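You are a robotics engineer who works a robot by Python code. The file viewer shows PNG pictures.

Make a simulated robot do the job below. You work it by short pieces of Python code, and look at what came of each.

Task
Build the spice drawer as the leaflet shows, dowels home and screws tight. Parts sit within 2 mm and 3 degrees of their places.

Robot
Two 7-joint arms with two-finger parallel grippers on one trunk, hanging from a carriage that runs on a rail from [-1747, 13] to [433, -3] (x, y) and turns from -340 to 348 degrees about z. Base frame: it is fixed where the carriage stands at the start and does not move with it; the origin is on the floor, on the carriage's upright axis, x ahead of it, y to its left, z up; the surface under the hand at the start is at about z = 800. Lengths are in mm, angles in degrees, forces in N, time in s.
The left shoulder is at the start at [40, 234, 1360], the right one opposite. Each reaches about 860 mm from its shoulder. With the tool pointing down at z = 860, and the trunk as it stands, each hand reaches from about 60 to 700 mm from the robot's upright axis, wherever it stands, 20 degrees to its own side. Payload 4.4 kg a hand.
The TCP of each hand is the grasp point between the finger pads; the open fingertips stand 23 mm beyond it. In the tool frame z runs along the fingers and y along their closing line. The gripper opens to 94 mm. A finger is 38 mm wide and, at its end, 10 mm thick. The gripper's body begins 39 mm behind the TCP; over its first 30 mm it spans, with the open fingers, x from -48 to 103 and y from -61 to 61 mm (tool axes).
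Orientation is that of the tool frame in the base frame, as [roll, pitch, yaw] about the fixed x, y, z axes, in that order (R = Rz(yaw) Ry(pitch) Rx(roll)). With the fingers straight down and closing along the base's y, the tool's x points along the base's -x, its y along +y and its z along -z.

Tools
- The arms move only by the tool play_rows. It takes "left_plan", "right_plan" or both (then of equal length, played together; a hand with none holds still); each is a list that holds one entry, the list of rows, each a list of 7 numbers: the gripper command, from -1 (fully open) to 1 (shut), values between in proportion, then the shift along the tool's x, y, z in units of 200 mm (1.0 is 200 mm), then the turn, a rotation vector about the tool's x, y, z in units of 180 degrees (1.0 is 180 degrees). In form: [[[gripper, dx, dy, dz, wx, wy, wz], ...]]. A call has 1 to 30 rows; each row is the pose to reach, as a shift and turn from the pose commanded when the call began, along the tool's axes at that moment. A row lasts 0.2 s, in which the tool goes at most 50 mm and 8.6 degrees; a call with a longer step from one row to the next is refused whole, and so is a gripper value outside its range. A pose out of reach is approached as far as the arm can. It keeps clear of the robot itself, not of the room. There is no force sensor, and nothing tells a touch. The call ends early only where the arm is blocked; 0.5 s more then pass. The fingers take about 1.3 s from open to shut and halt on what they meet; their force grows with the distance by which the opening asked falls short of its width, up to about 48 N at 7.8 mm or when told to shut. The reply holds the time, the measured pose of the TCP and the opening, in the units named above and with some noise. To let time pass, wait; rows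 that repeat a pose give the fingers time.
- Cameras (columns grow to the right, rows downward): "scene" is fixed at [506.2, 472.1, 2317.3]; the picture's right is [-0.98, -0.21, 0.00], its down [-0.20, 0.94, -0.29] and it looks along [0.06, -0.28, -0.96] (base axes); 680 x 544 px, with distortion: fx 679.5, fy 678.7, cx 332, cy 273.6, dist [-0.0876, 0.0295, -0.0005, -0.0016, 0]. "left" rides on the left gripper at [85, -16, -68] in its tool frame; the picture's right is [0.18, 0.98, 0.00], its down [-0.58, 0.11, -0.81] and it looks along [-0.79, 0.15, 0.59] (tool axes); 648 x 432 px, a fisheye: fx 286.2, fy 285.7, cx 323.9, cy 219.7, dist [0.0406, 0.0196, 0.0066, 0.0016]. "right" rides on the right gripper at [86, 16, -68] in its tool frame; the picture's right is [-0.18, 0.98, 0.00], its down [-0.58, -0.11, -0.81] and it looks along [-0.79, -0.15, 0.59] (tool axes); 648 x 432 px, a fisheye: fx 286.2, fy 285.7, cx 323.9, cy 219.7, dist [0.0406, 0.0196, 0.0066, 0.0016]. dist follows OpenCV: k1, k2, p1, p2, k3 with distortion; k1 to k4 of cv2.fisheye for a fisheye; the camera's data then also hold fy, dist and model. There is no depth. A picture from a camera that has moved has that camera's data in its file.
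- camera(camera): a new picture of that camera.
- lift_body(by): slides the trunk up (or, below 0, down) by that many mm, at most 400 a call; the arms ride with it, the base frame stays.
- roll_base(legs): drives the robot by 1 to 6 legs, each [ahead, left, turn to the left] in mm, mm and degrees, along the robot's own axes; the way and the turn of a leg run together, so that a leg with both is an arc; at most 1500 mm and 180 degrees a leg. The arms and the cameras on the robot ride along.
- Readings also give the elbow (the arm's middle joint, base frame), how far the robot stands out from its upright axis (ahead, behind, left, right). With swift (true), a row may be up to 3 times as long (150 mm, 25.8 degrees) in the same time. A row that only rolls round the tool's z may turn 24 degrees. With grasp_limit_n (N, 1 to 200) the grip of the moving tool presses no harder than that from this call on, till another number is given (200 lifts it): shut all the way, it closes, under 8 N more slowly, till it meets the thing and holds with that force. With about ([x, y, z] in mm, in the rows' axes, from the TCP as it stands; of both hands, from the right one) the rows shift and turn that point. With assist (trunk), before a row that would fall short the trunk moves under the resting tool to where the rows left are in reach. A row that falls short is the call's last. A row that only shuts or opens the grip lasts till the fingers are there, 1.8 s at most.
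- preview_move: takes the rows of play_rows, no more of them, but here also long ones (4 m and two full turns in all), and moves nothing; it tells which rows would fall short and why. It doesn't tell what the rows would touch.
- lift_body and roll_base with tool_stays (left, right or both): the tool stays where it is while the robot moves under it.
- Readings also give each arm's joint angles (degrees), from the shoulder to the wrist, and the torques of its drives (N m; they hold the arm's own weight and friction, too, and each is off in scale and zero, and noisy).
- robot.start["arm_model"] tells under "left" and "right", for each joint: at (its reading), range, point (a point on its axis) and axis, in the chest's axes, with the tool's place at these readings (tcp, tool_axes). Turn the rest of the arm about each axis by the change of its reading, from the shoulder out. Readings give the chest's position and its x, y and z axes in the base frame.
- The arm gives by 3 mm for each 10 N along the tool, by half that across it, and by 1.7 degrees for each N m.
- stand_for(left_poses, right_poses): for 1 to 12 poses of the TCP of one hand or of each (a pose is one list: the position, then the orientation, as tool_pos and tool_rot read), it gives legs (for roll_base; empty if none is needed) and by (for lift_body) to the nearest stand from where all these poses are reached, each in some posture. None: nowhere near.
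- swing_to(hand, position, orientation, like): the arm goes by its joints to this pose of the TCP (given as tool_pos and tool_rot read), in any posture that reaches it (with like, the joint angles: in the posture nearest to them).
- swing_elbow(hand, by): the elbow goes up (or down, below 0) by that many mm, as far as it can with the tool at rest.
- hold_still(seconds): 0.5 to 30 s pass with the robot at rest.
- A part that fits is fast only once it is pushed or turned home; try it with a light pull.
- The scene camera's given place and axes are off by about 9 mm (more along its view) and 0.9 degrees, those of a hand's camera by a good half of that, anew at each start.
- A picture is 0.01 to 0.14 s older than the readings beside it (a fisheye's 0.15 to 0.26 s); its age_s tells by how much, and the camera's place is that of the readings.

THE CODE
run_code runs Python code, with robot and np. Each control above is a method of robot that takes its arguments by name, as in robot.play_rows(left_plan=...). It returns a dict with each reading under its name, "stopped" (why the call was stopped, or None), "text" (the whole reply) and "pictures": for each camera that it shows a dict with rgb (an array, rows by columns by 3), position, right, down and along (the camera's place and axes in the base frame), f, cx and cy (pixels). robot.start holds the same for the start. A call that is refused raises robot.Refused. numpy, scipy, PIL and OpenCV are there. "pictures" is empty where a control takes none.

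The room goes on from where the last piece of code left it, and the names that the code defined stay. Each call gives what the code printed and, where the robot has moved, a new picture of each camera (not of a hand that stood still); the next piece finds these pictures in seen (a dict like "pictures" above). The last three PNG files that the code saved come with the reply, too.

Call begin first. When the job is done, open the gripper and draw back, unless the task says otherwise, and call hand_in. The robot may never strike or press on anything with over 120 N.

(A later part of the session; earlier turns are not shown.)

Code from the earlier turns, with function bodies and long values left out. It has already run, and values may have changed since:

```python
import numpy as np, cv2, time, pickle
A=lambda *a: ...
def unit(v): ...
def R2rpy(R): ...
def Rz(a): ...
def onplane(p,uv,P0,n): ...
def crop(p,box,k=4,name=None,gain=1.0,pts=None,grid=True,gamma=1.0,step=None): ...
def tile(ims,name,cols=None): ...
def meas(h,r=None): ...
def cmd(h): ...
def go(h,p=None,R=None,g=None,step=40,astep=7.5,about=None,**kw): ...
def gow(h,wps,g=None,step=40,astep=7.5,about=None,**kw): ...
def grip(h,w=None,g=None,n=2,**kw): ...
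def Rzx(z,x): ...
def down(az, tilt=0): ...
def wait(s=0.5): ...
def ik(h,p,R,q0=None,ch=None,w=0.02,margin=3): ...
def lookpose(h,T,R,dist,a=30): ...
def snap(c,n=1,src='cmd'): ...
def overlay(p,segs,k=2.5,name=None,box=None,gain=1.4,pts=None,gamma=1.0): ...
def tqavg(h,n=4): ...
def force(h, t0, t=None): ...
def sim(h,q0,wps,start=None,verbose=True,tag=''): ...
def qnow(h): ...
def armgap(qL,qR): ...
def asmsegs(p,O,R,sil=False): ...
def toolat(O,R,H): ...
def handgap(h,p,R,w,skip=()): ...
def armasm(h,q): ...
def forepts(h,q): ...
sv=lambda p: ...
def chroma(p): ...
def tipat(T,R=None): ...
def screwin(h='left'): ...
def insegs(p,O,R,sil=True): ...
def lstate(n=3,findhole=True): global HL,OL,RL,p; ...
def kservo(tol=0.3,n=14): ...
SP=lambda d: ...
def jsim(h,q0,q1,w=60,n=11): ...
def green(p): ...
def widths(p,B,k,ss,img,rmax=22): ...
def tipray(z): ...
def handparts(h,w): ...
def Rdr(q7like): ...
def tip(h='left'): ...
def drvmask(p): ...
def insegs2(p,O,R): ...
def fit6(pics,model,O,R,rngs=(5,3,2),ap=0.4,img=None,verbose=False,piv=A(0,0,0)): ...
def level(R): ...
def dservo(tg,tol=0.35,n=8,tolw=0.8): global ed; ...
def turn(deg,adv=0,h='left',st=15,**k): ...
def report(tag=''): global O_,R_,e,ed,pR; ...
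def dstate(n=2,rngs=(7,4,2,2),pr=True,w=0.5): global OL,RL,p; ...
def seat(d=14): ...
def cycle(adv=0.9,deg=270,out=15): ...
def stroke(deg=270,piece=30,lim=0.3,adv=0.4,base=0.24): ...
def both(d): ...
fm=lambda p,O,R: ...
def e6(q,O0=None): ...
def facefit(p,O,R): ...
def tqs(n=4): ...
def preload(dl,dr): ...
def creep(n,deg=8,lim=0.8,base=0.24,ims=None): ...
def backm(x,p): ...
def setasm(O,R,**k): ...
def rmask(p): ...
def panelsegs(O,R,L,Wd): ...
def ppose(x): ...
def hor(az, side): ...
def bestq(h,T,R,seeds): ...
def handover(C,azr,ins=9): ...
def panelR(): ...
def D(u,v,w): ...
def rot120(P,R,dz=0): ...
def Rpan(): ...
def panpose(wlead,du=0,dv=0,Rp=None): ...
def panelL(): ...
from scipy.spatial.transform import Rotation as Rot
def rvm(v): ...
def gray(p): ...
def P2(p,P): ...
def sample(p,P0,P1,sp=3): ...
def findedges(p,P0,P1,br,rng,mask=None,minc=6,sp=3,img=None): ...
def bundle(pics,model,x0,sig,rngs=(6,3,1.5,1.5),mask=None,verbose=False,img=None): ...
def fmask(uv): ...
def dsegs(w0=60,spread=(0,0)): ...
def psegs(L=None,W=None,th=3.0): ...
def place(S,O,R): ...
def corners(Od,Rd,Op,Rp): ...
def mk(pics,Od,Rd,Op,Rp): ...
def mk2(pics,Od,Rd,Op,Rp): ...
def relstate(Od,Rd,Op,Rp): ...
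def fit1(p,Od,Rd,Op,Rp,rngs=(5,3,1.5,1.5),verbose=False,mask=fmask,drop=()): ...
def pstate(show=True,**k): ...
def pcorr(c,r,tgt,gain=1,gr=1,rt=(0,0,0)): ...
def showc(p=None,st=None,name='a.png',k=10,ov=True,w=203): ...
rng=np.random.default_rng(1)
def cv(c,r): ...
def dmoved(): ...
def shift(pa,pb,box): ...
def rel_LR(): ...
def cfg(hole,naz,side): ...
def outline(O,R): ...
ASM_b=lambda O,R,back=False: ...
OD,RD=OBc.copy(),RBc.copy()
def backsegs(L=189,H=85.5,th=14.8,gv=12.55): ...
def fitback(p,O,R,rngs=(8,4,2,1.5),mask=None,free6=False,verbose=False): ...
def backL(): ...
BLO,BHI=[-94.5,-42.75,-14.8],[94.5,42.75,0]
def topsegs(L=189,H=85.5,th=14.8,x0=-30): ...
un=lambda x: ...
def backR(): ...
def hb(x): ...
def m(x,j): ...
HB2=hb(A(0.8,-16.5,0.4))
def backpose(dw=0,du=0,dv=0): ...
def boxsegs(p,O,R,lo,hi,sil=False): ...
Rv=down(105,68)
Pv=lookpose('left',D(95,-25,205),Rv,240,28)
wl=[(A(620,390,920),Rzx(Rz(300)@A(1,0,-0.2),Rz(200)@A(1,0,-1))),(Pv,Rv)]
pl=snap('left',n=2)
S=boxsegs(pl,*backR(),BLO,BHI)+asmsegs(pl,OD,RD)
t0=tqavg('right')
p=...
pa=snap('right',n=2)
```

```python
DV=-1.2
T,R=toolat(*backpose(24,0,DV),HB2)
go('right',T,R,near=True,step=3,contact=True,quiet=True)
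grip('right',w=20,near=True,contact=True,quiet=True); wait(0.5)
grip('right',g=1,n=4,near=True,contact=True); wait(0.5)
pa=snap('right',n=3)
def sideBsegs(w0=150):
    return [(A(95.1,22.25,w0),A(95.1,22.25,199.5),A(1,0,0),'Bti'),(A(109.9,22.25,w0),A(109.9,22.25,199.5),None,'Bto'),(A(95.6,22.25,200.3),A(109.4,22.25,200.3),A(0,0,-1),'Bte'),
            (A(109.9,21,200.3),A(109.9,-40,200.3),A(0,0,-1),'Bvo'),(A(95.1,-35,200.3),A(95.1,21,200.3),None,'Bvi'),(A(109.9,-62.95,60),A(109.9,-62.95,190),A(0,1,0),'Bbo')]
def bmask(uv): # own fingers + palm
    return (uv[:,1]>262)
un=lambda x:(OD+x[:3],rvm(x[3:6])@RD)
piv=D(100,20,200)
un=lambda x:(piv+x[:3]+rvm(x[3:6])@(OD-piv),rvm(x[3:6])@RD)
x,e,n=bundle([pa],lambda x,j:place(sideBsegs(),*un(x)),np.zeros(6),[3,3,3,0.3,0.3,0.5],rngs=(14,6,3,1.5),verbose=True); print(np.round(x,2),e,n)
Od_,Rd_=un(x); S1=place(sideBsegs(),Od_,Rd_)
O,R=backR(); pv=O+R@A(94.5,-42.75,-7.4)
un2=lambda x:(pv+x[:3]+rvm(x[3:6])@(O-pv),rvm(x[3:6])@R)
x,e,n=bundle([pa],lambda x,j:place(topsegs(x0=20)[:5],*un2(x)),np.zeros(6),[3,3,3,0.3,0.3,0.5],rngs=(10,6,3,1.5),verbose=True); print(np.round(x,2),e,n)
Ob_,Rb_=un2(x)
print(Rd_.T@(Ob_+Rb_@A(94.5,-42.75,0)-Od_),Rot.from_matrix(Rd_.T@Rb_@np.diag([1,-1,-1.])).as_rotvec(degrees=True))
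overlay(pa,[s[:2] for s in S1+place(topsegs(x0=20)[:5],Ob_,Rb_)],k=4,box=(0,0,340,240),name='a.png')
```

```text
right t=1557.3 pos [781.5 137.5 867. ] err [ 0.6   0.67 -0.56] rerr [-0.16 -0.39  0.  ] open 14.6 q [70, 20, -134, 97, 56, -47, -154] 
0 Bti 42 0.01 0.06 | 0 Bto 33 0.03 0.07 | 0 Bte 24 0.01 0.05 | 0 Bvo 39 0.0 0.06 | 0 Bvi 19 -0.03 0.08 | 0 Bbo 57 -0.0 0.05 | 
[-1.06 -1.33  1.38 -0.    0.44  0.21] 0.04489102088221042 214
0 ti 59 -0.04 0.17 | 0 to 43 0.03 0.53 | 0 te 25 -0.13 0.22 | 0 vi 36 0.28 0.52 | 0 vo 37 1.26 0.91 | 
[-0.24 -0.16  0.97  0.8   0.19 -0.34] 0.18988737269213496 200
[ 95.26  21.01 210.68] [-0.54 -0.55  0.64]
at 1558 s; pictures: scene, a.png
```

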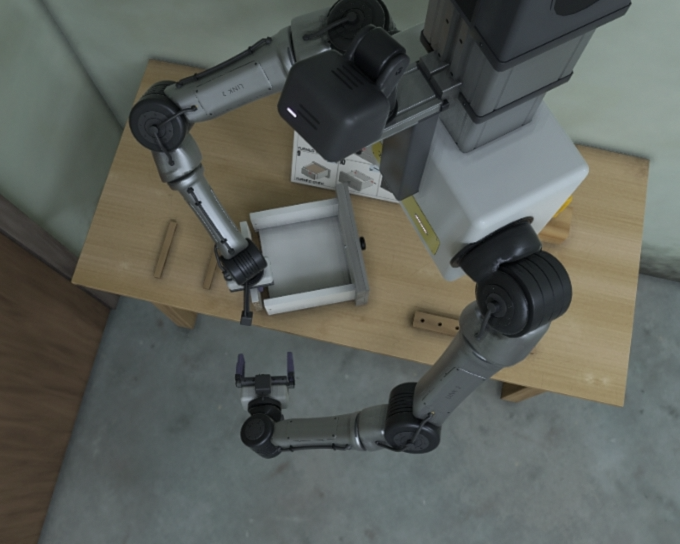

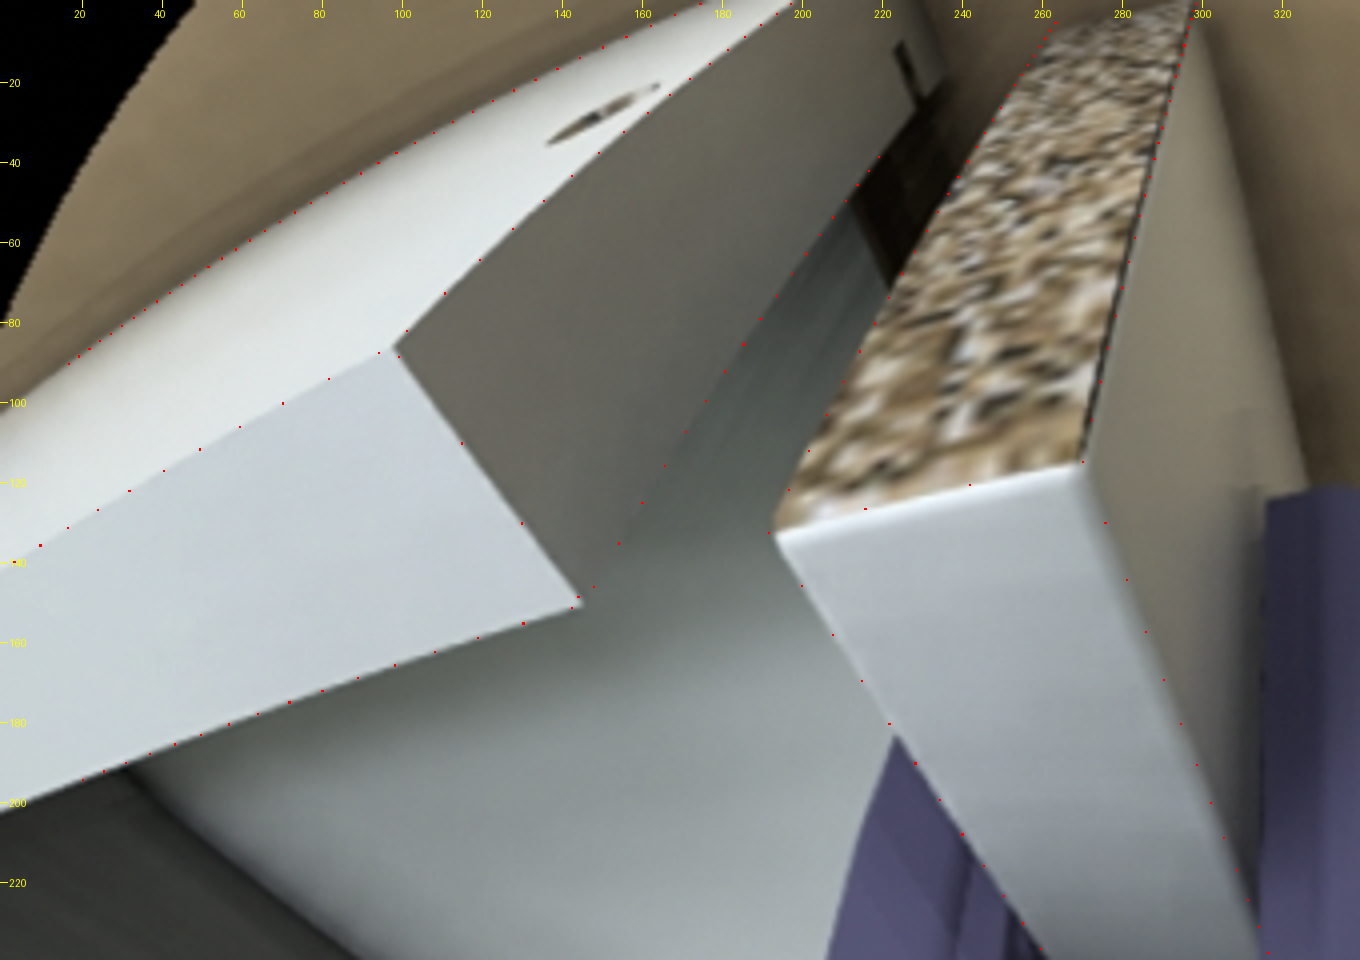

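```python
BS={'d':(Od_,Rd_)}
def bstate(rngs=(10,5,2,1.5),v=True):
    p=snap('right',n=2); O0,R0=BS['d']; piv=O0+R0@A(100,20,200)
    un=lambda x:(piv+x[:3]+rvm(x[3:6])@(O0-piv),rvm(x[3:6])@R0)
    def msk(uv): # the held back and the fingers
        return (uv[:,1]>262)|(uv[:,0]>np.interp(uv[:,1],[0,10,132,183,262],[258,258,188,200,185]))
    x,e,n=bundle([p],lambda x,j:place(sideBsegs(),*un(x)),np.zeros(6),[3,3,3,0.3,0.3,0.5],rngs=rngs,mask=msk)
    O,R=un(x); BS['p']=p; BS['st']=(O,R)
    cs=[R.T@(np.ravel(onplane(p,uv,O+R@A(0,22.25,0),R[:,1]))-O) for uv in [(193,132.5),(269.3,114.5)]]
    pR,RR=cmd('right'); yw=np.degrees(np.arctan2(*(R.T@RR[:,0])[[2,0]]))
    hgt=(R.T@(pR-O))[1]
    mv=R0.T@(O+R@A(100,20,200)-piv)
    if v: print('gapB %.2f %.2f  inner face w %.2f rear %.2f  yaw(B end back +) %.2f  tcp v %.2f'%(95.1-cs[0][0],95.1-cs[1][0],cs[0][2],cs[1][2],yw,hgt),'drawer moved',np.round(mv,1),round(e,2),n)
    return 95.1-cs[0][0],cs[0][2],yw
bstate(); print(R2rpy(BS['st'][1]),R2rpy(RD))
```

```text
gapB -0.90 -0.81  inner face w 211.80 rear 225.73  yaw(B end back +) 0.21  tcp v 3.77 drawer moved [-0. -0. -0.] 0.05 214
[ 90.41  -0.17 113.21] [ 90.   0. 113.]
at 1558 s; pictures: none, as the robot has not moved
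```

```python
def bmove(du=0,dw=0,dyaw=0,dv=0,step=2):
    O,R=BS['st']; pR,RR=cmd('right'); Ob,Rb=backR(); piv=Ob+Rb@A(94.5,0,0)
    uu=unit(R[:,0]*A(1,1,0)); aa=unit(R[:,2]*A(1,1,0))
    Q=Rz(-dyaw)
    go('right',piv+Q@(pR-piv)+uu*du+aa*dw+A(0,0,dv),Q@RR,near=True,step=step,astep=0.7,contact=True,quiet=True); wait(0.5)
    return bstate()
g,w,yw=bmove(dyaw=1.7,dw=-3,dv=0.3)
g,w,yw=bmove(du=(g+0.8),dw=204-w)
g,w,yw=bmove(du=(g+0.8)*0.5,dw=201.8-w)
pl=snap('left',n=2)
tile([crop(pl,(290,30,380,165),k=6,gain=1.5),crop(BS['p'],(60,0,340,270),k=3,gain=1.4)],'a.png')
```

```text
gapB -0.94 -0.49  inner face w 208.27 rear 222.20  yaw(B end back +) 1.75  tcp v 3.76 drawer moved [-0.   0.3  0.6] 0.04 213
gapB -0.65 -0.21  inner face w 204.81 rear 218.72  yaw(B end back +) 1.67  tcp v 3.75 drawer moved [ 0.1  0.3 -0.2] 0.04 221
gapB -0.41 0.03  inner face w 201.22 rear 215.13  yaw(B end back +) 1.73  tcp v 3.72 drawer moved [0.4 0.3 0.4] 0.04 205
at 1562 s; pictures: scene, right, a.png
```

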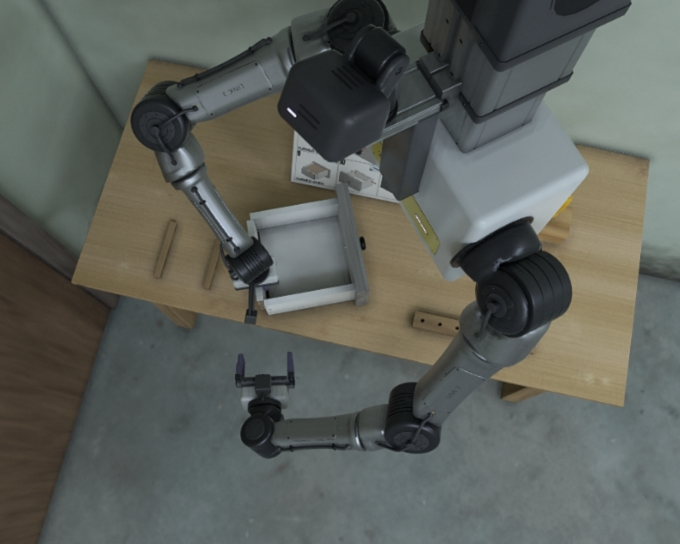

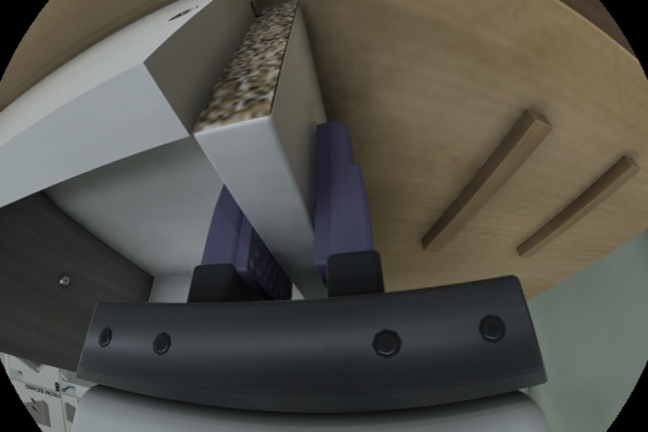

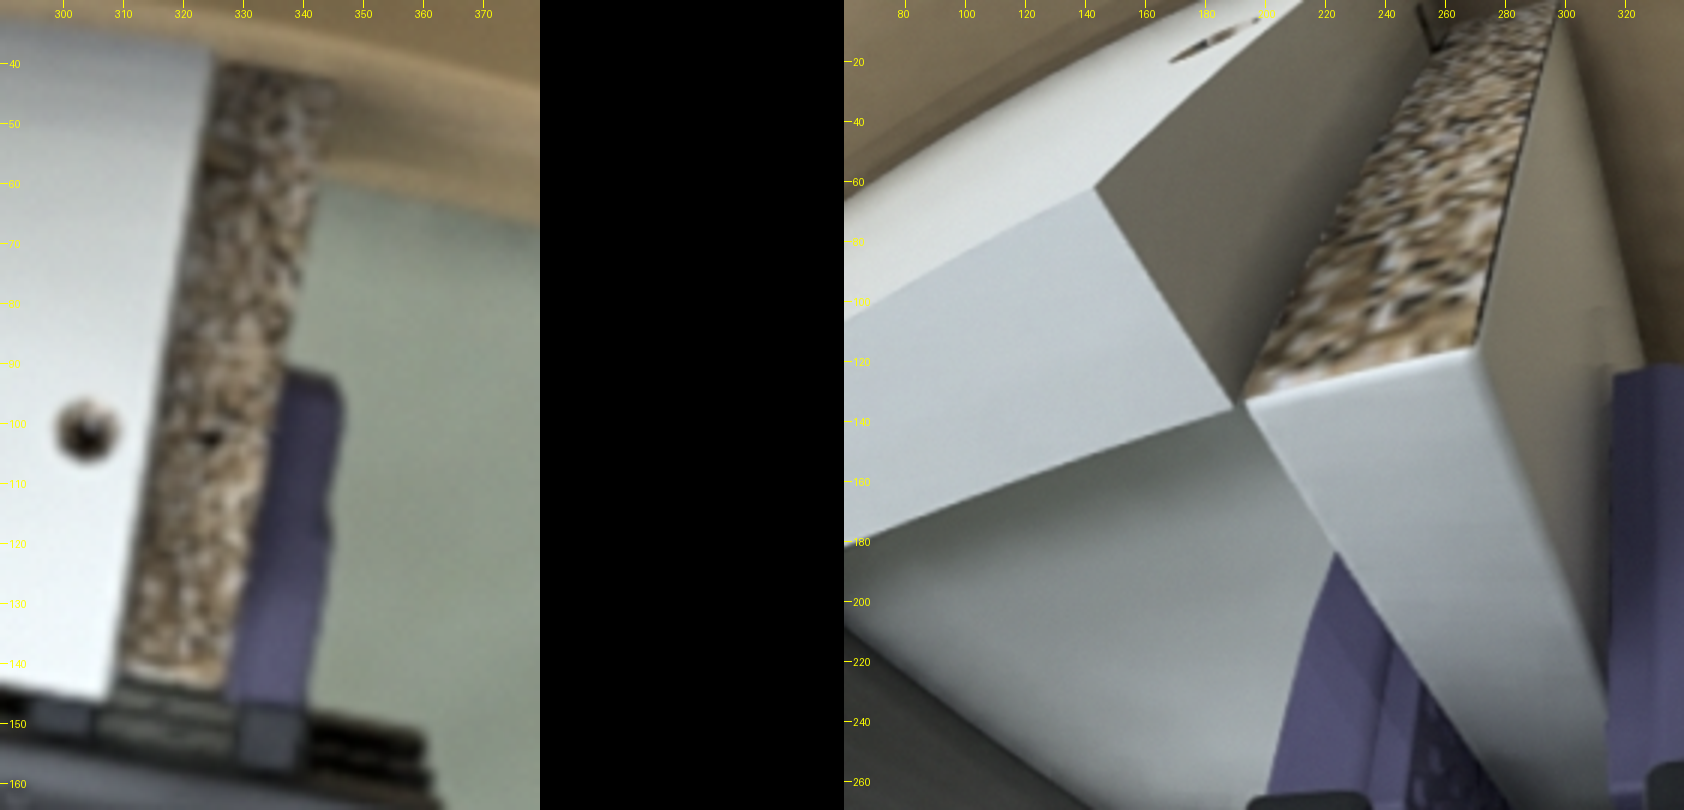

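```python
plref=pl
def lshift():
    p=snap('left'); BS['pl']=p
    return np.round(shift(plref,p,(292,90,313,114)),2),np.round(shift(plref,p,(70,100,112,150)),2)
for i in range(4):
    g,w,yw=bmove(du=-(0.45-g)*0.9,dw=(201.2-w)*0.5); print('   ',lshift())
    if g>0.25: break
if g>0.2:
    g,w,yw=bmove(dw=-2.8,dyaw=-0.7,step=1); print('   ',lshift())
tile([crop(BS['pl'],(290,30,380,165),k=6,gain=1.5),crop(BS['p'],(60,0,340,270),k=3,gain=1.4)],'a.png')
```

```text
gapB 0.56 1.00  inner face w 201.04 rear 214.95  yaw(B end back +) 1.72  tcp v 3.74 drawer moved [0.6 0.3 0.5] 0.04 210
    (array([-0.01,  0.  ,  1.  ]), array([ 0.02, -0.03,  1.  ]))
gapB 0.34 0.66  inner face w 199.04 rear 212.96  yaw(B end back +) 1.26  tcp v 3.73 drawer moved [ 0.4  0.3 -0.3] 0.04 202
    (array([ 0.09, -0.11,  0.99]), array([ 0.04, -0.07,  1.  ]))
at 1564 s; pictures: scene, a.png
```

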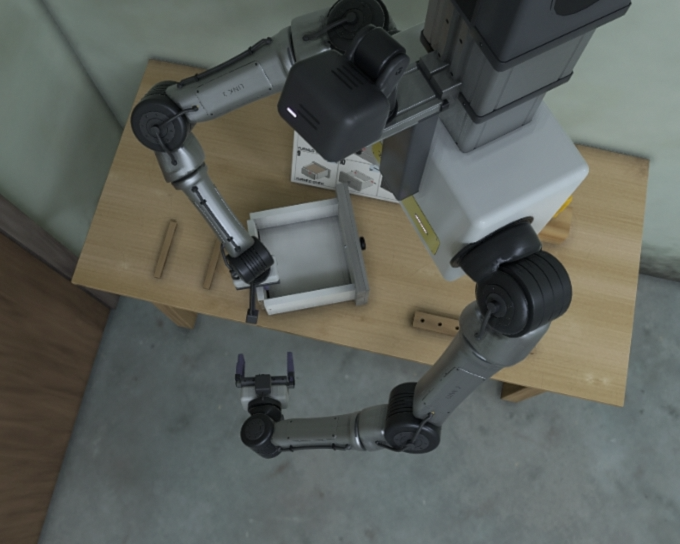

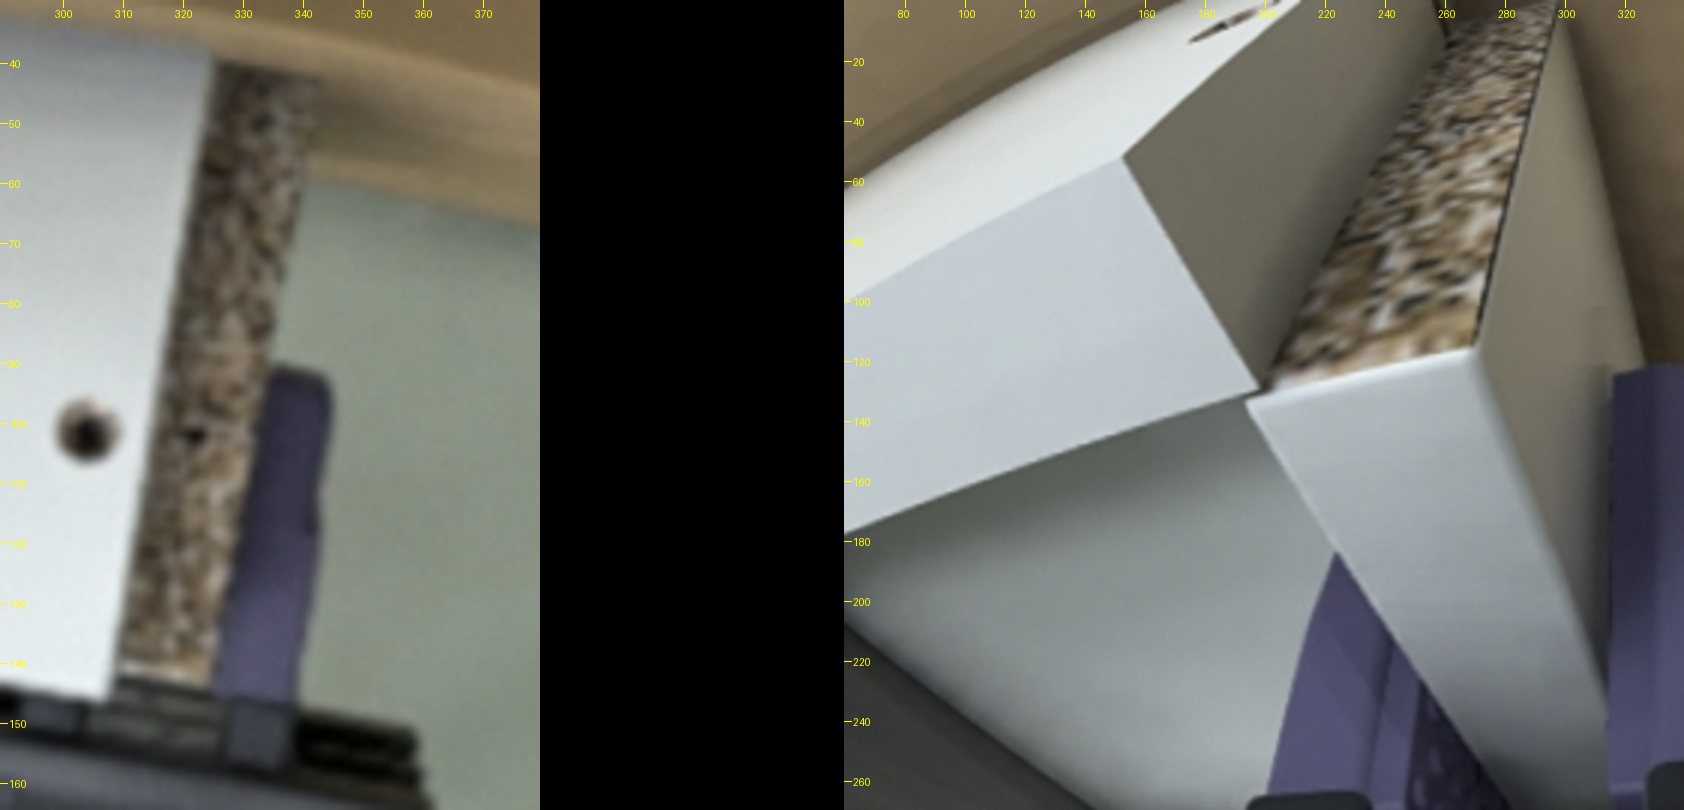

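```python
from matplotlib.path import Path as MP
```

```text
Traceback (most recent call last):
  File "code294", line 1, in <module>
    from matplotlib.path import Path as MP
ModuleNotFoundError: No module named 'matplotlib'
at 1564 s; pictures: none, as the robot has not moved
```

```python
def bstate(rngs=(10,5,2,1.5),v=True):
    p=snap('right',n=2); O0,R0=BS['d']; piv=O0+R0@A(100,20,200)
    un=lambda x:(piv+x[:3]+rvm(x[3:6])@(O0-piv),rvm(x[3:6])@R0)
    def msk(uv):
        return (uv[:,1]>262)|((uv[:,0]>np.interp(uv[:,1],[0,132,183,262],[188,188,200,185]))&(uv[:,1]>132-(uv[:,0]-193)*0.236-8))
    sg=lambda:[s for s in sideBsegs() if s[3]!='Bvi']
    x,e,n=bundle([p],lambda x,j:place(sg(),*un(x)),np.zeros(6),[3,3,0.5,0.15,0.15,0.5],rngs=rngs,mask=msk)
    O,R=un(x); BS['p']=p; BS['st']=(O,R)
    cs=[R.T@(np.ravel(onplane(p,uv,O+R@A(0,22.25,0),R[:,1]))-O) for uv in [(193,132.5),(269.3,114.5)]]
    pR,RR=cmd('right'); yw=np.degrees(np.arctan2(*(R.T@RR[:,0])[[2,0]]))
    mv=R0.T@(O+R@A(100,20,200)-piv)
    if v: print('gapB %.2f %.2f  inner face w %.2f rear %.2f  yaw %.2f'%(95.1-cs[0][0],95.1-cs[1][0],cs[0][2],cs[1][2],yw),'drawer moved',np.round(mv,1),round(e,2),n)
    return 95.1-cs[0][0],cs[0][2],yw
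t0=tqavg('right')
for dw,dy in [(-3.5,-0.9),(-3,None),(-2,None),(-2,None),(-2,None)]:
    g,w,yw=bmove(du=-(0.45-g)*0.4,dw=dw,dyaw=dy if dy is not None else -yw*0.6,step=1); ls=lshift(); print('   ',ls,np.round(RD.T@np.ravel(force('right',t0))[:3],1))
    if abs(ls[0][0])>0.8: break
tile([crop(BS['pl'],(290,30,380,165),k=6,gain=1.5),crop(BS['p'],(60,0,340,270),k=3,gain=1.4)],'a.png')
```

```text
gapB 0.61 0.70  inner face w 195.01 rear 209.19  yaw 0.31 drawer moved [ 0.2 -0.5 -0.3] 0.04 203
    (array([ 0.09, -0.09,  0.99]), array([ 0.04, -0.05,  1.  ])) [ 0.7  1.5 -0.5]
gapB 0.14 0.23  inner face w 192.92 rear 206.86  yaw 0.30 drawer moved [ 0.3  0.2 -0.7] 0.04 201
    (array([ 0.12, -0.11,  0.99]), array([ 0.05, -0.06,  1.  ])) [ 1.9 -1.2 -0.6]
gapB 0.72 0.71  inner face w 190.48 rear 204.45  yaw -0.20 drawer moved [ 0.6  0.  -0.3] 0.04 200
    (array([-0.05, -0.26,  0.99]), array([ 0.01, -0.12,  1.  ])) [-1.8  2.5 -1.9]
gapB 0.37 0.33  inner face w 188.20 rear 202.12  yaw -0.28 drawer moved [0.4 0.2 0.1] 0.04 197
    (array([ 0.08, -0.13,  0.99]), array([ 0.  , -0.01,  1.  ])) [ 1.1 -1.1  0.6]
gapB -0.04 0.04  inner face w 186.59 rear 200.51  yaw 0.22 drawer moved [ 0.1  0.2 -0.3] 0.04 196
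    (array([ 0.02, -0.15,  0.99]), array([-0.  , -0.02,  1.  ])) [-0.4  1.8 -0.6]
at 1572 s; pictures: scene, right, a.png
```

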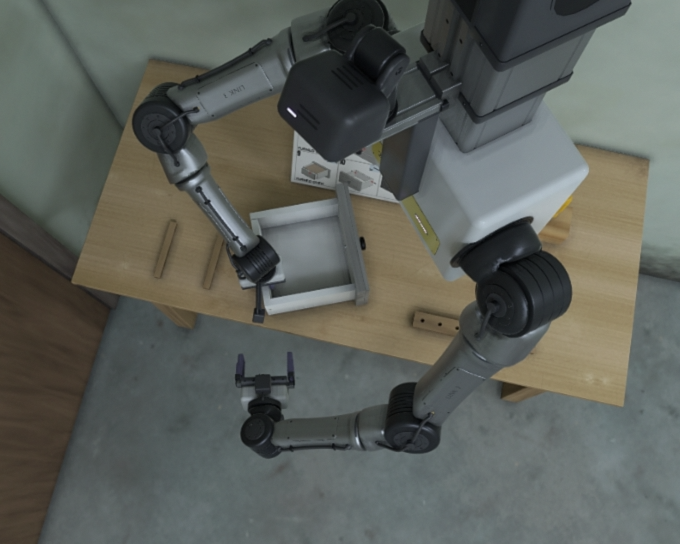

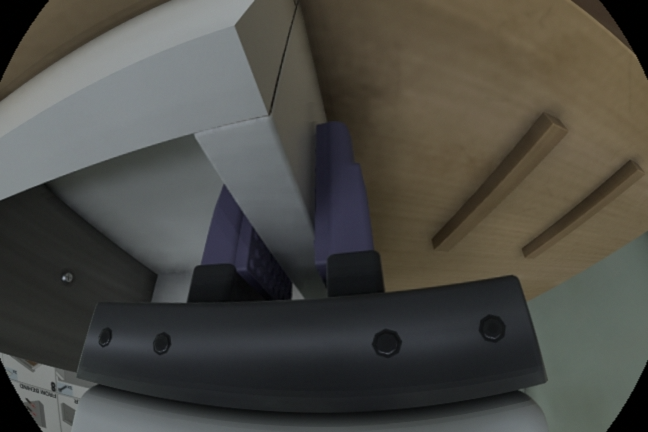

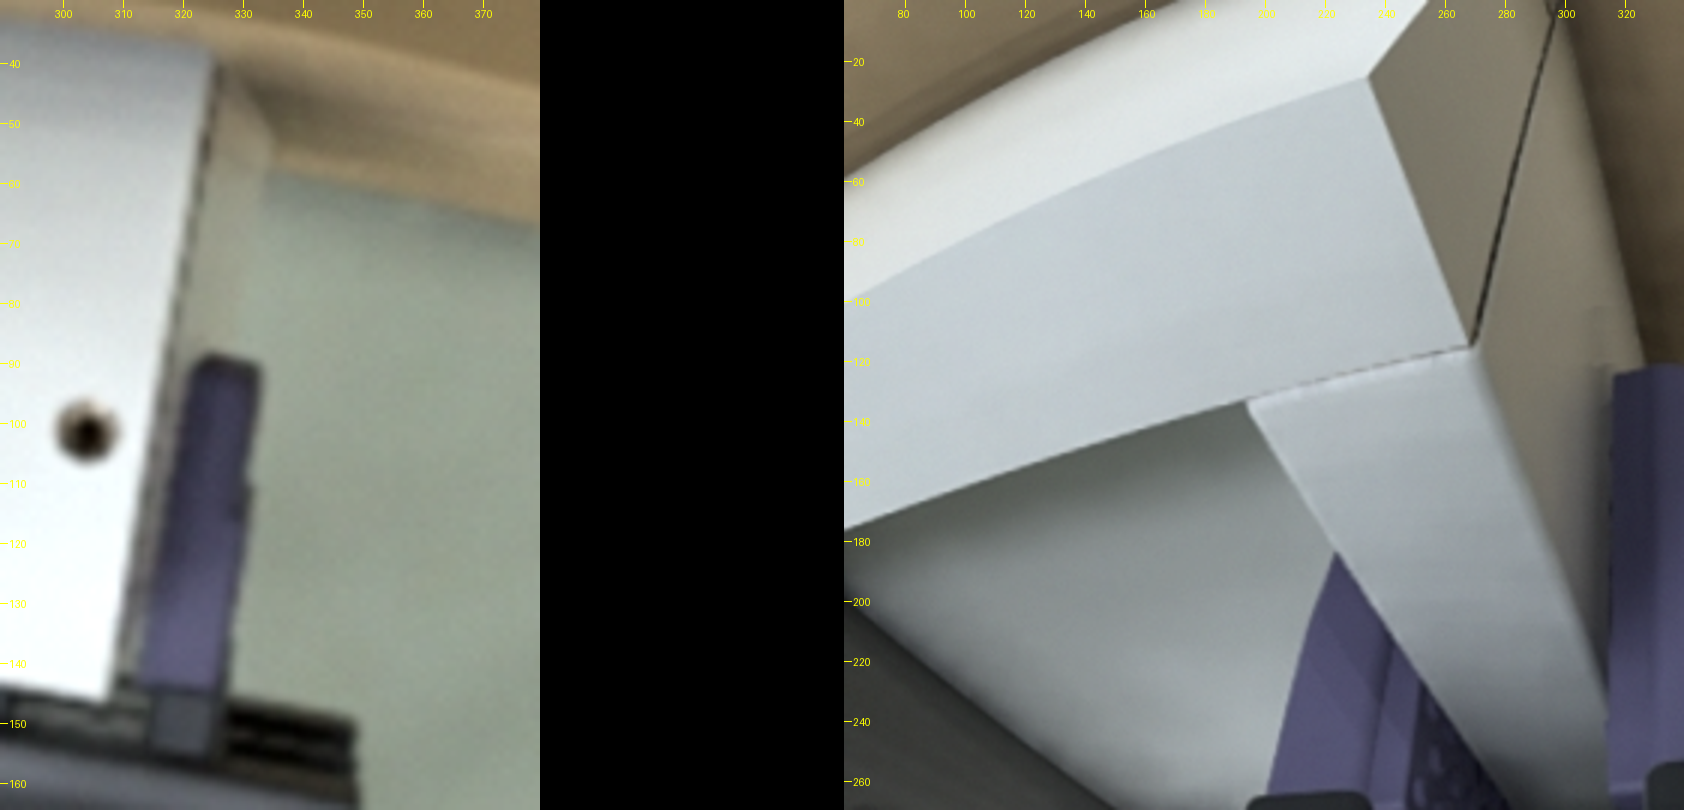

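```python
for i in range(6):
    cw=w+6.97
    if abs(cw-192.85)<0.25 and abs(yw)<0.2: break
    g,w,yw=bmove(du=-(0.15-g)*0.4,dw=(192.8-cw)*0.7,dyaw=-yw*0.5,step=1); print('   ',lshift())
print(w+6.97,yw)
tile([crop(BS['pl'],(290,30,380,165),k=6,gain=1.5),crop(BS['p'],(160,0,340,180),k=4.5,gain=1.4)],'a.png')
```

```text
gapB -0.04 0.04  inner face w 186.58 rear 200.50  yaw 0.22 drawer moved [ 0.   0.2 -0.9] 0.04 196
    (array([ 0.06, -0.15,  0.99]), array([ 0.02, -0.04,  1.  ]))
gapB 0.59 0.66  inner face w 185.56 rear 199.47  yaw 0.19 drawer moved [ 0.6  0.2 -0.4] 0.04 197
    (array([-0.05, -0.16,  0.99]), array([ 0.03, -0.06,  1.  ]))
gapB 0.84 0.79  inner face w 184.67 rear 198.73  yaw -0.29 drawer moved [ 0.7 -0.2  0.5] 0.04 195
    (array([ 0.24, -0.08,  0.99]), array([ 0.18, -0.22,  1.  ]))
gapB 0.45 0.40  inner face w 185.51 rear 199.66  yaw -0.30 drawer moved [ 0.4 -0.5  0.3] 0.04 194
    (array([ 0.21, -0.04,  0.99]), array([ 0.02, -0.02,  1.  ]))
gapB 0.60 0.67  inner face w 185.61 rear 199.88  yaw 0.18 drawer moved [ 0.5 -0.8  0.1] 0.05 195
    (array([ 0.18, -0.12,  0.99]), array([ 0.06, -0.08,  1.  ]))
gapB 0.44 0.51  inner face w 186.93 rear 200.97  yaw 0.19 drawer moved [ 1.  -0.2 -0.6] 0.05 197
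    (array([ 0.18, -0.12,  0.99]), array([ 0.09, -0.12,  1.  ]))
193.8976121927366 0.1912895496094832
at 1578 s; pictures: scene, a.png
```

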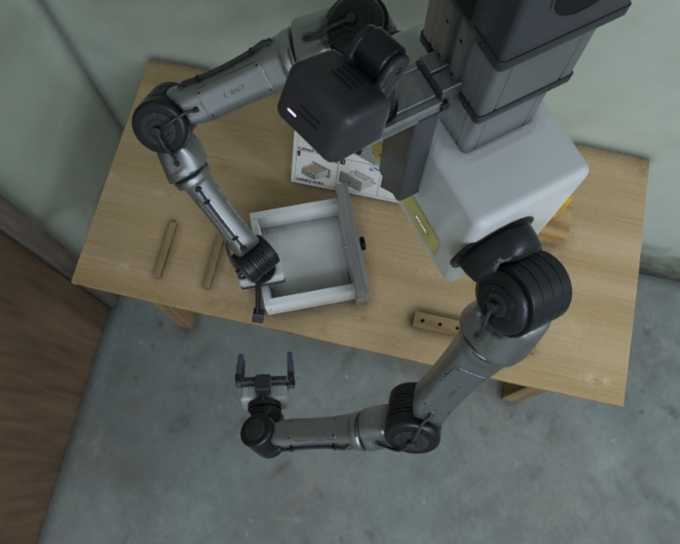

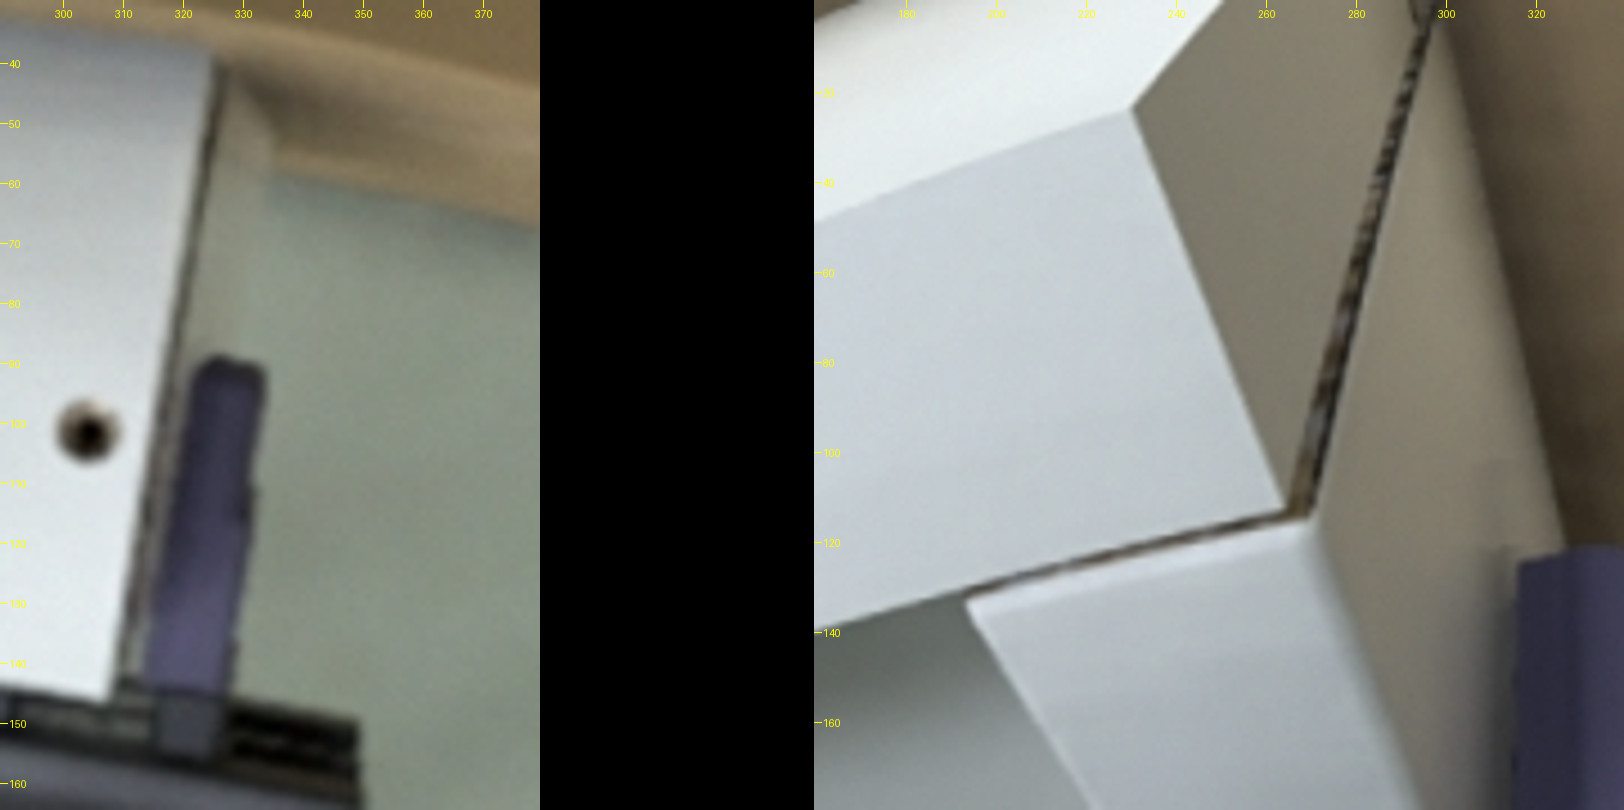

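```python
for i in range(8):
    rear=w+14.0
    if 199.6<rear<200.35 and abs(yw)<0.25: break
    g,w,yw=bmove(du=-(0.2-g)*0.4+rng.normal(0,0.1),dw=(200-rear)*0.6,dyaw=-yw*0.2,step=1)
print(w+14,yw)
pbef=BS['p']
grip('right',w=19,near=True,contact=True,quiet=True); wait(0.5)
grip('right',w=40,near=True,contact=True,quiet=True); wait(0.5)
p=snap('right',n=2)
tile([crop(pbef,(160,0,340,180),k=4.5,gain=1.4),crop(p,(160,0,340,180),k=4.5,gain=1.4)],'a.png')
```

```text
gapB 0.46 0.53  inner face w 185.66 rear 199.81  yaw 0.20 drawer moved [ 0.8 -0.5 -0.1] 0.04 196
199.6571062240755 0.20306757669223216
at 1583 s; pictures: scene, right, a.png
```

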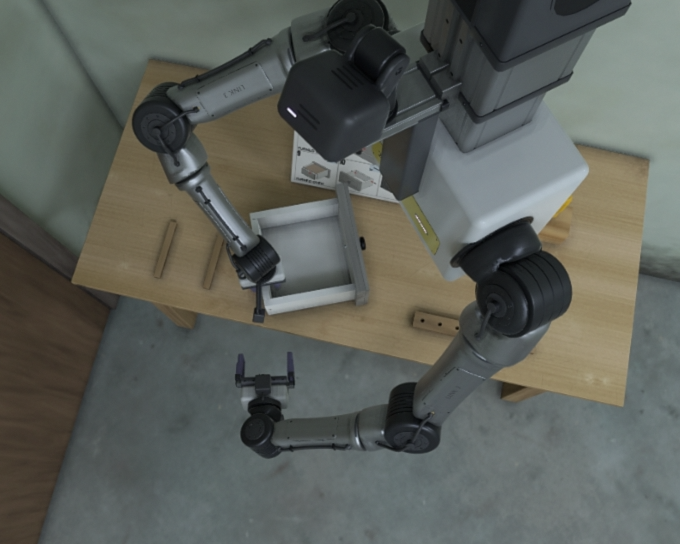

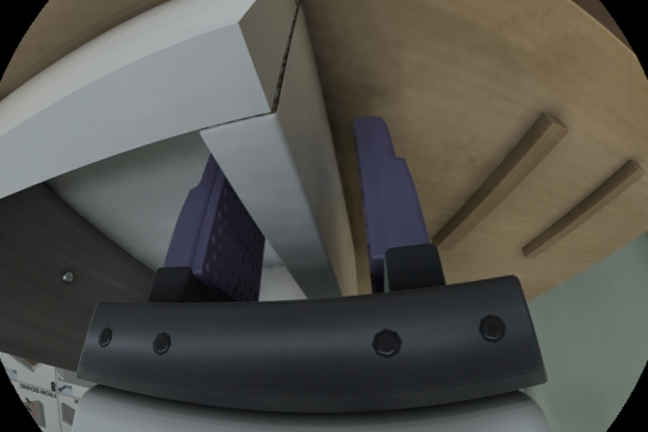

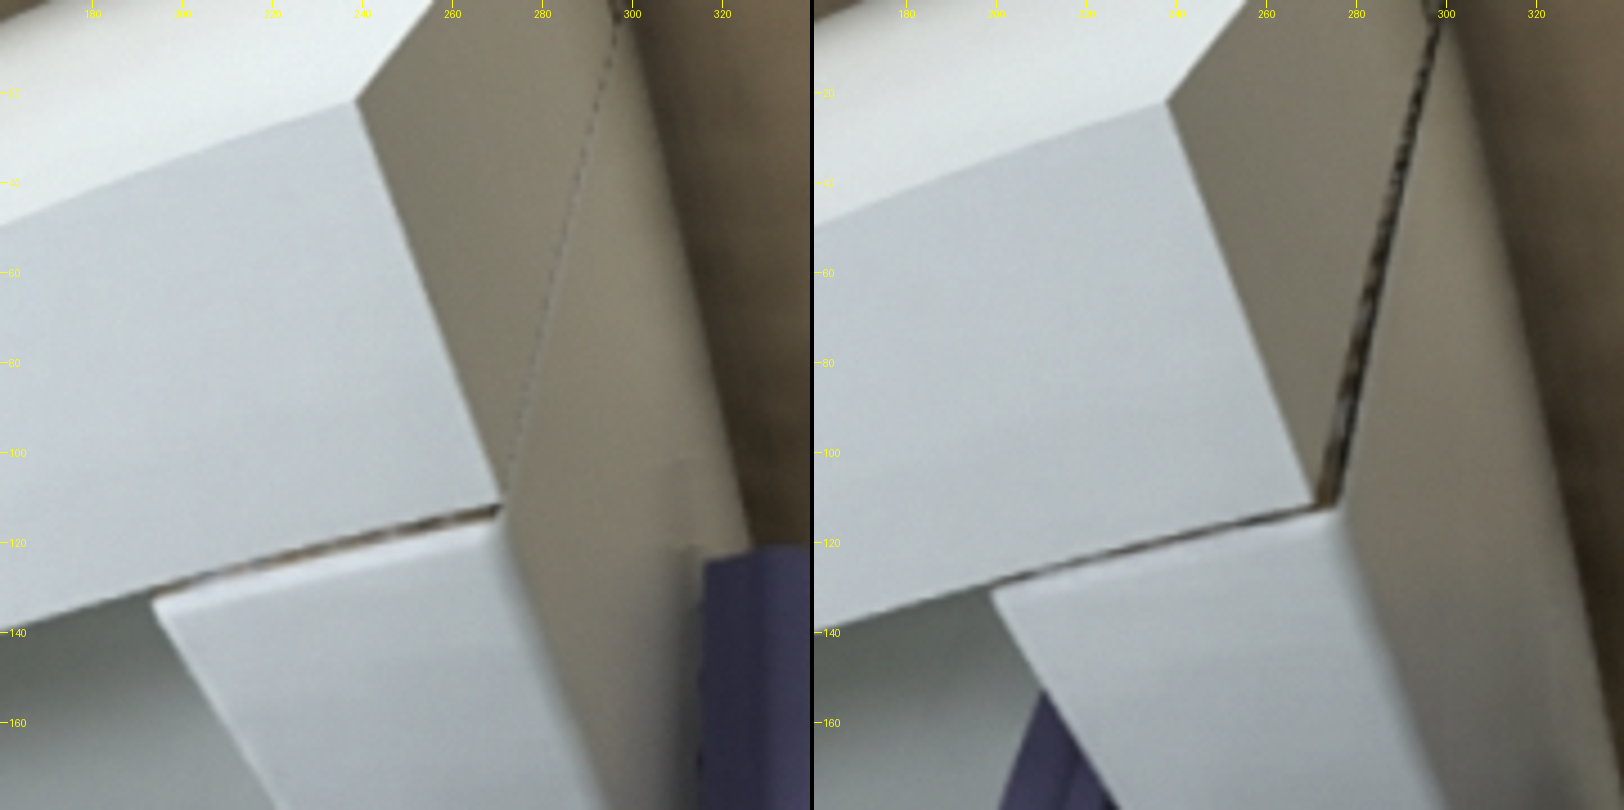

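```python
def seam(p,name=None):
    # width of the dark end-grain band beside side B's rear end, at a few rows
    g=gray(p); out=[]
    for v in (8,25,50,80,105):
        row=g[v-2:v+3,255:305].mean(0); i=row.argmin(); base=np.median(row[max(0,i-12):i+12]); 
        out.append(round(float(np.clip(base-row[max(0,i-5):i+6],0,None).sum()/(base*0.6)),1))
    return out
print(seam(pbef),seam(p))
grip('right',w=19,near=True,contact=True,quiet=True)
grip('right',g=1,n=4,near=True,contact=True,quiet=True); wait(0.5)
g,w,yw=bstate(); print(seam(BS['p']),lshift())
ims=[crop(BS['p'],(230,0,330,140),k=4,gain=1.4)]
for i in range(3):
    g,w,yw=bmove(dw=-1.1,step=1); ls=lshift(); print('   ',seam(BS['p']),ls)
    ims.append(crop(BS['p'],(230,0,330,140),k=4,gain=1.4))
    if abs(ls[0][0])>0.8: break
tile(ims,'a.png')
```

```text
[3.2, 1.5, 0.6, 0.1, 0.4] [4.1, 2.8, 3.5, 4.5, 4.7]
gapB 0.41 0.48  inner face w 185.94 rear 200.05  yaw 0.17 drawer moved [ 0.8 -0.4 -0.3] 0.05 195
[2.0, 1.4, 1.4, 1.5, 1.5] (array([-0.04, -0.17,  0.99]), array([-0.06,  0.02,  1.  ]))
gapB 0.23 0.30  inner face w 184.96 rear 199.08  yaw 0.19 drawer moved [ 0.7 -0.4 -0.5] 0.05 197
    [3.6, 1.6, 0.6, 0.3, 0.4] (array([-0.04, -0.17,  0.99]), array([-0.05,  0.03,  1.  ]))
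gapB 0.15 0.23  inner face w 184.38 rear 198.49  yaw 0.17 drawer moved [ 0.6 -0.4 -1. ] 0.04 194
    [4.1, 1.4, 0.5, 0.2, 0.5] (array([-0.21, -0.34,  0.98]), array([-0.2 ,  0.16,  1.  ]))
gapB 0.35 0.40  inner face w 182.40 rear 196.51  yaw 0.10 drawer moved [ 0.8 -0.4 -0.1] 0.04 163
    [4.1, 1.6, 0.4, 0.2, 0.4] (array([-1.41, -0.56,  0.97]), array([-0.77, -0.48,  1.  ]))
at 1589 s; pictures: scene, right, a.png
```

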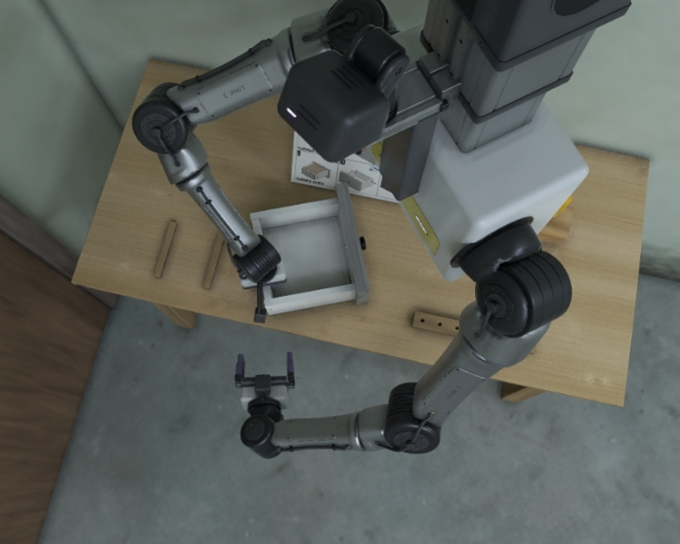

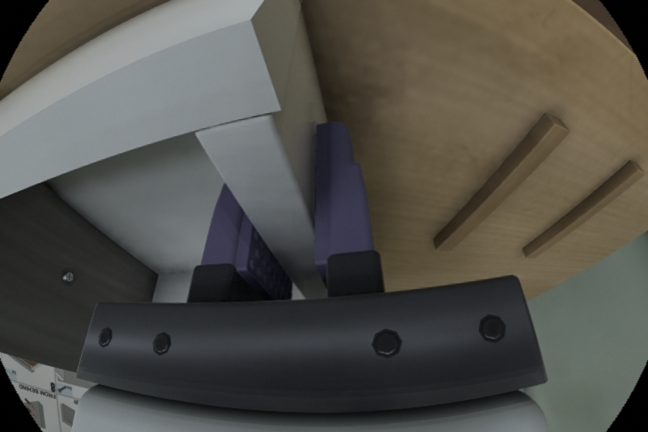

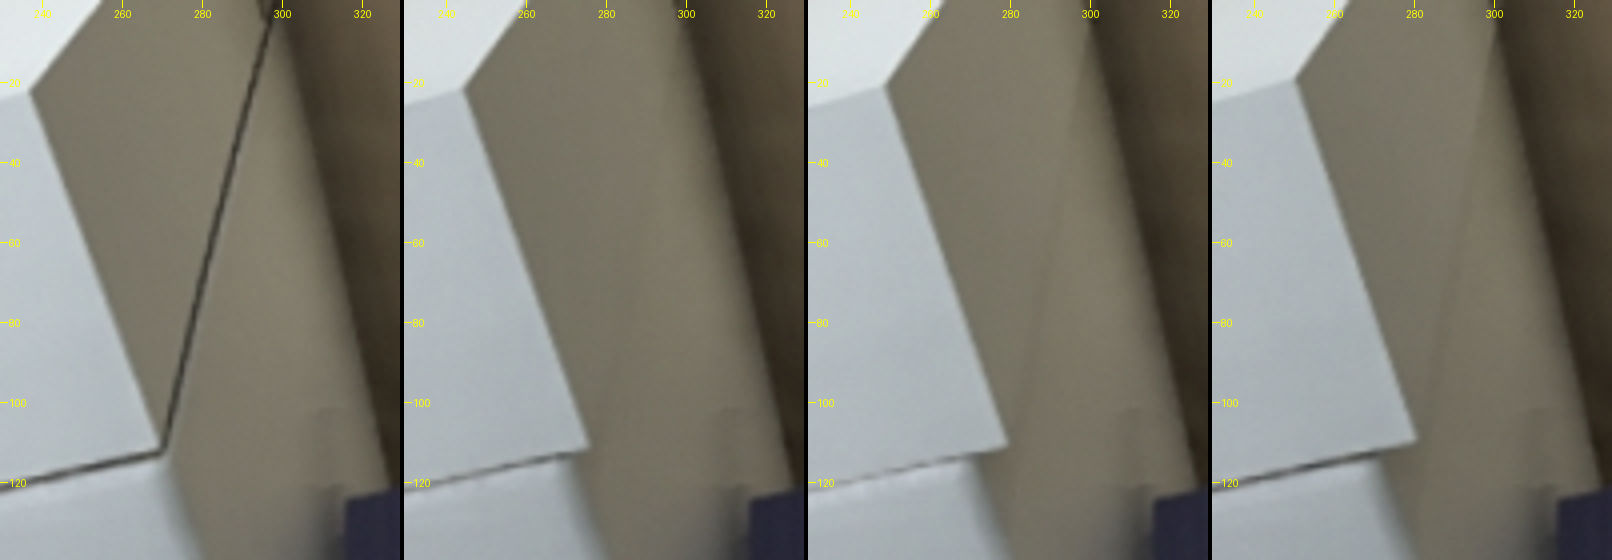

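```python
O,R=BS['d']; BS['d']=(O-R[:,2]*1.1,R)
g,w,yw=bmove(dw=1.2,step=1)
plref=snap('left',n=2)
for i in range(8):
    rear=w+14.0
    if 199.3<rear<200.1 and abs(yw)<0.25: break
    g,w,yw=bmove(du=-(0.2-g)*0.4+rng.normal(0,0.1),dw=(199.7-rear)*0.6,dyaw=-yw*0.2,step=1)
t0=tqavg('right')
bmove(dv=-1.0)
ims=[crop(BS['p'],(230,0,330,140),k=4,gain=1.4)]
grip('right',g=1,n=4,near=True,contact=True,quiet=True,grasp_limit_n=4); wait(0.5)
p=snap('right',n=2); ims.append(crop(p,(230,0,330,140),k=4,gain=1.4))
grip('right',w=19,near=True,contact=True); wait(0.5)
p=snap('right',n=2); ims.append(crop(p,(230,0,330,140),k=4,gain=1.4))
grip('right',w=36,near=True,contact=True,grasp_limit_n=200); wait(0.5)
p=snap('right',n=2); ims.append(crop(p,(230,0,330,140),k=4,gain=1.4))
tile(ims,'a.png')
```

```text
gapB 0.46 0.48  inner face w 184.43 rear 198.56  yaw 0.08 drawer moved [ 0.8 -0.4  0.2] 0.04 194
gapB 0.61 0.66  inner face w 185.36 rear 199.50  yaw 0.24 drawer moved [ 1.  -0.3  0. ] 0.04 195
gapB 0.61 0.67  inner face w 185.38 rear 199.52  yaw 0.24 drawer moved [ 1.  -1.4 -0. ] 0.04 195
right t=1595.8 pos [757.4 125.5 866.2] err [ 1.26 -0.47 -0.66] rerr [-0.18 -0.08 -0.14] open 19.0 q [69, 20, -134, 100, 52, -49, -149] 
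right t=1597.5 pos [757.3 125.5 866.2] err [ 1.16 -0.47 -0.66] rerr [-0.18 -0.08 -0.14] open 36.1 q [69, 20, -134, 100, 52, -49, -149]
at 1598 s; pictures: scene, right, a.png
```

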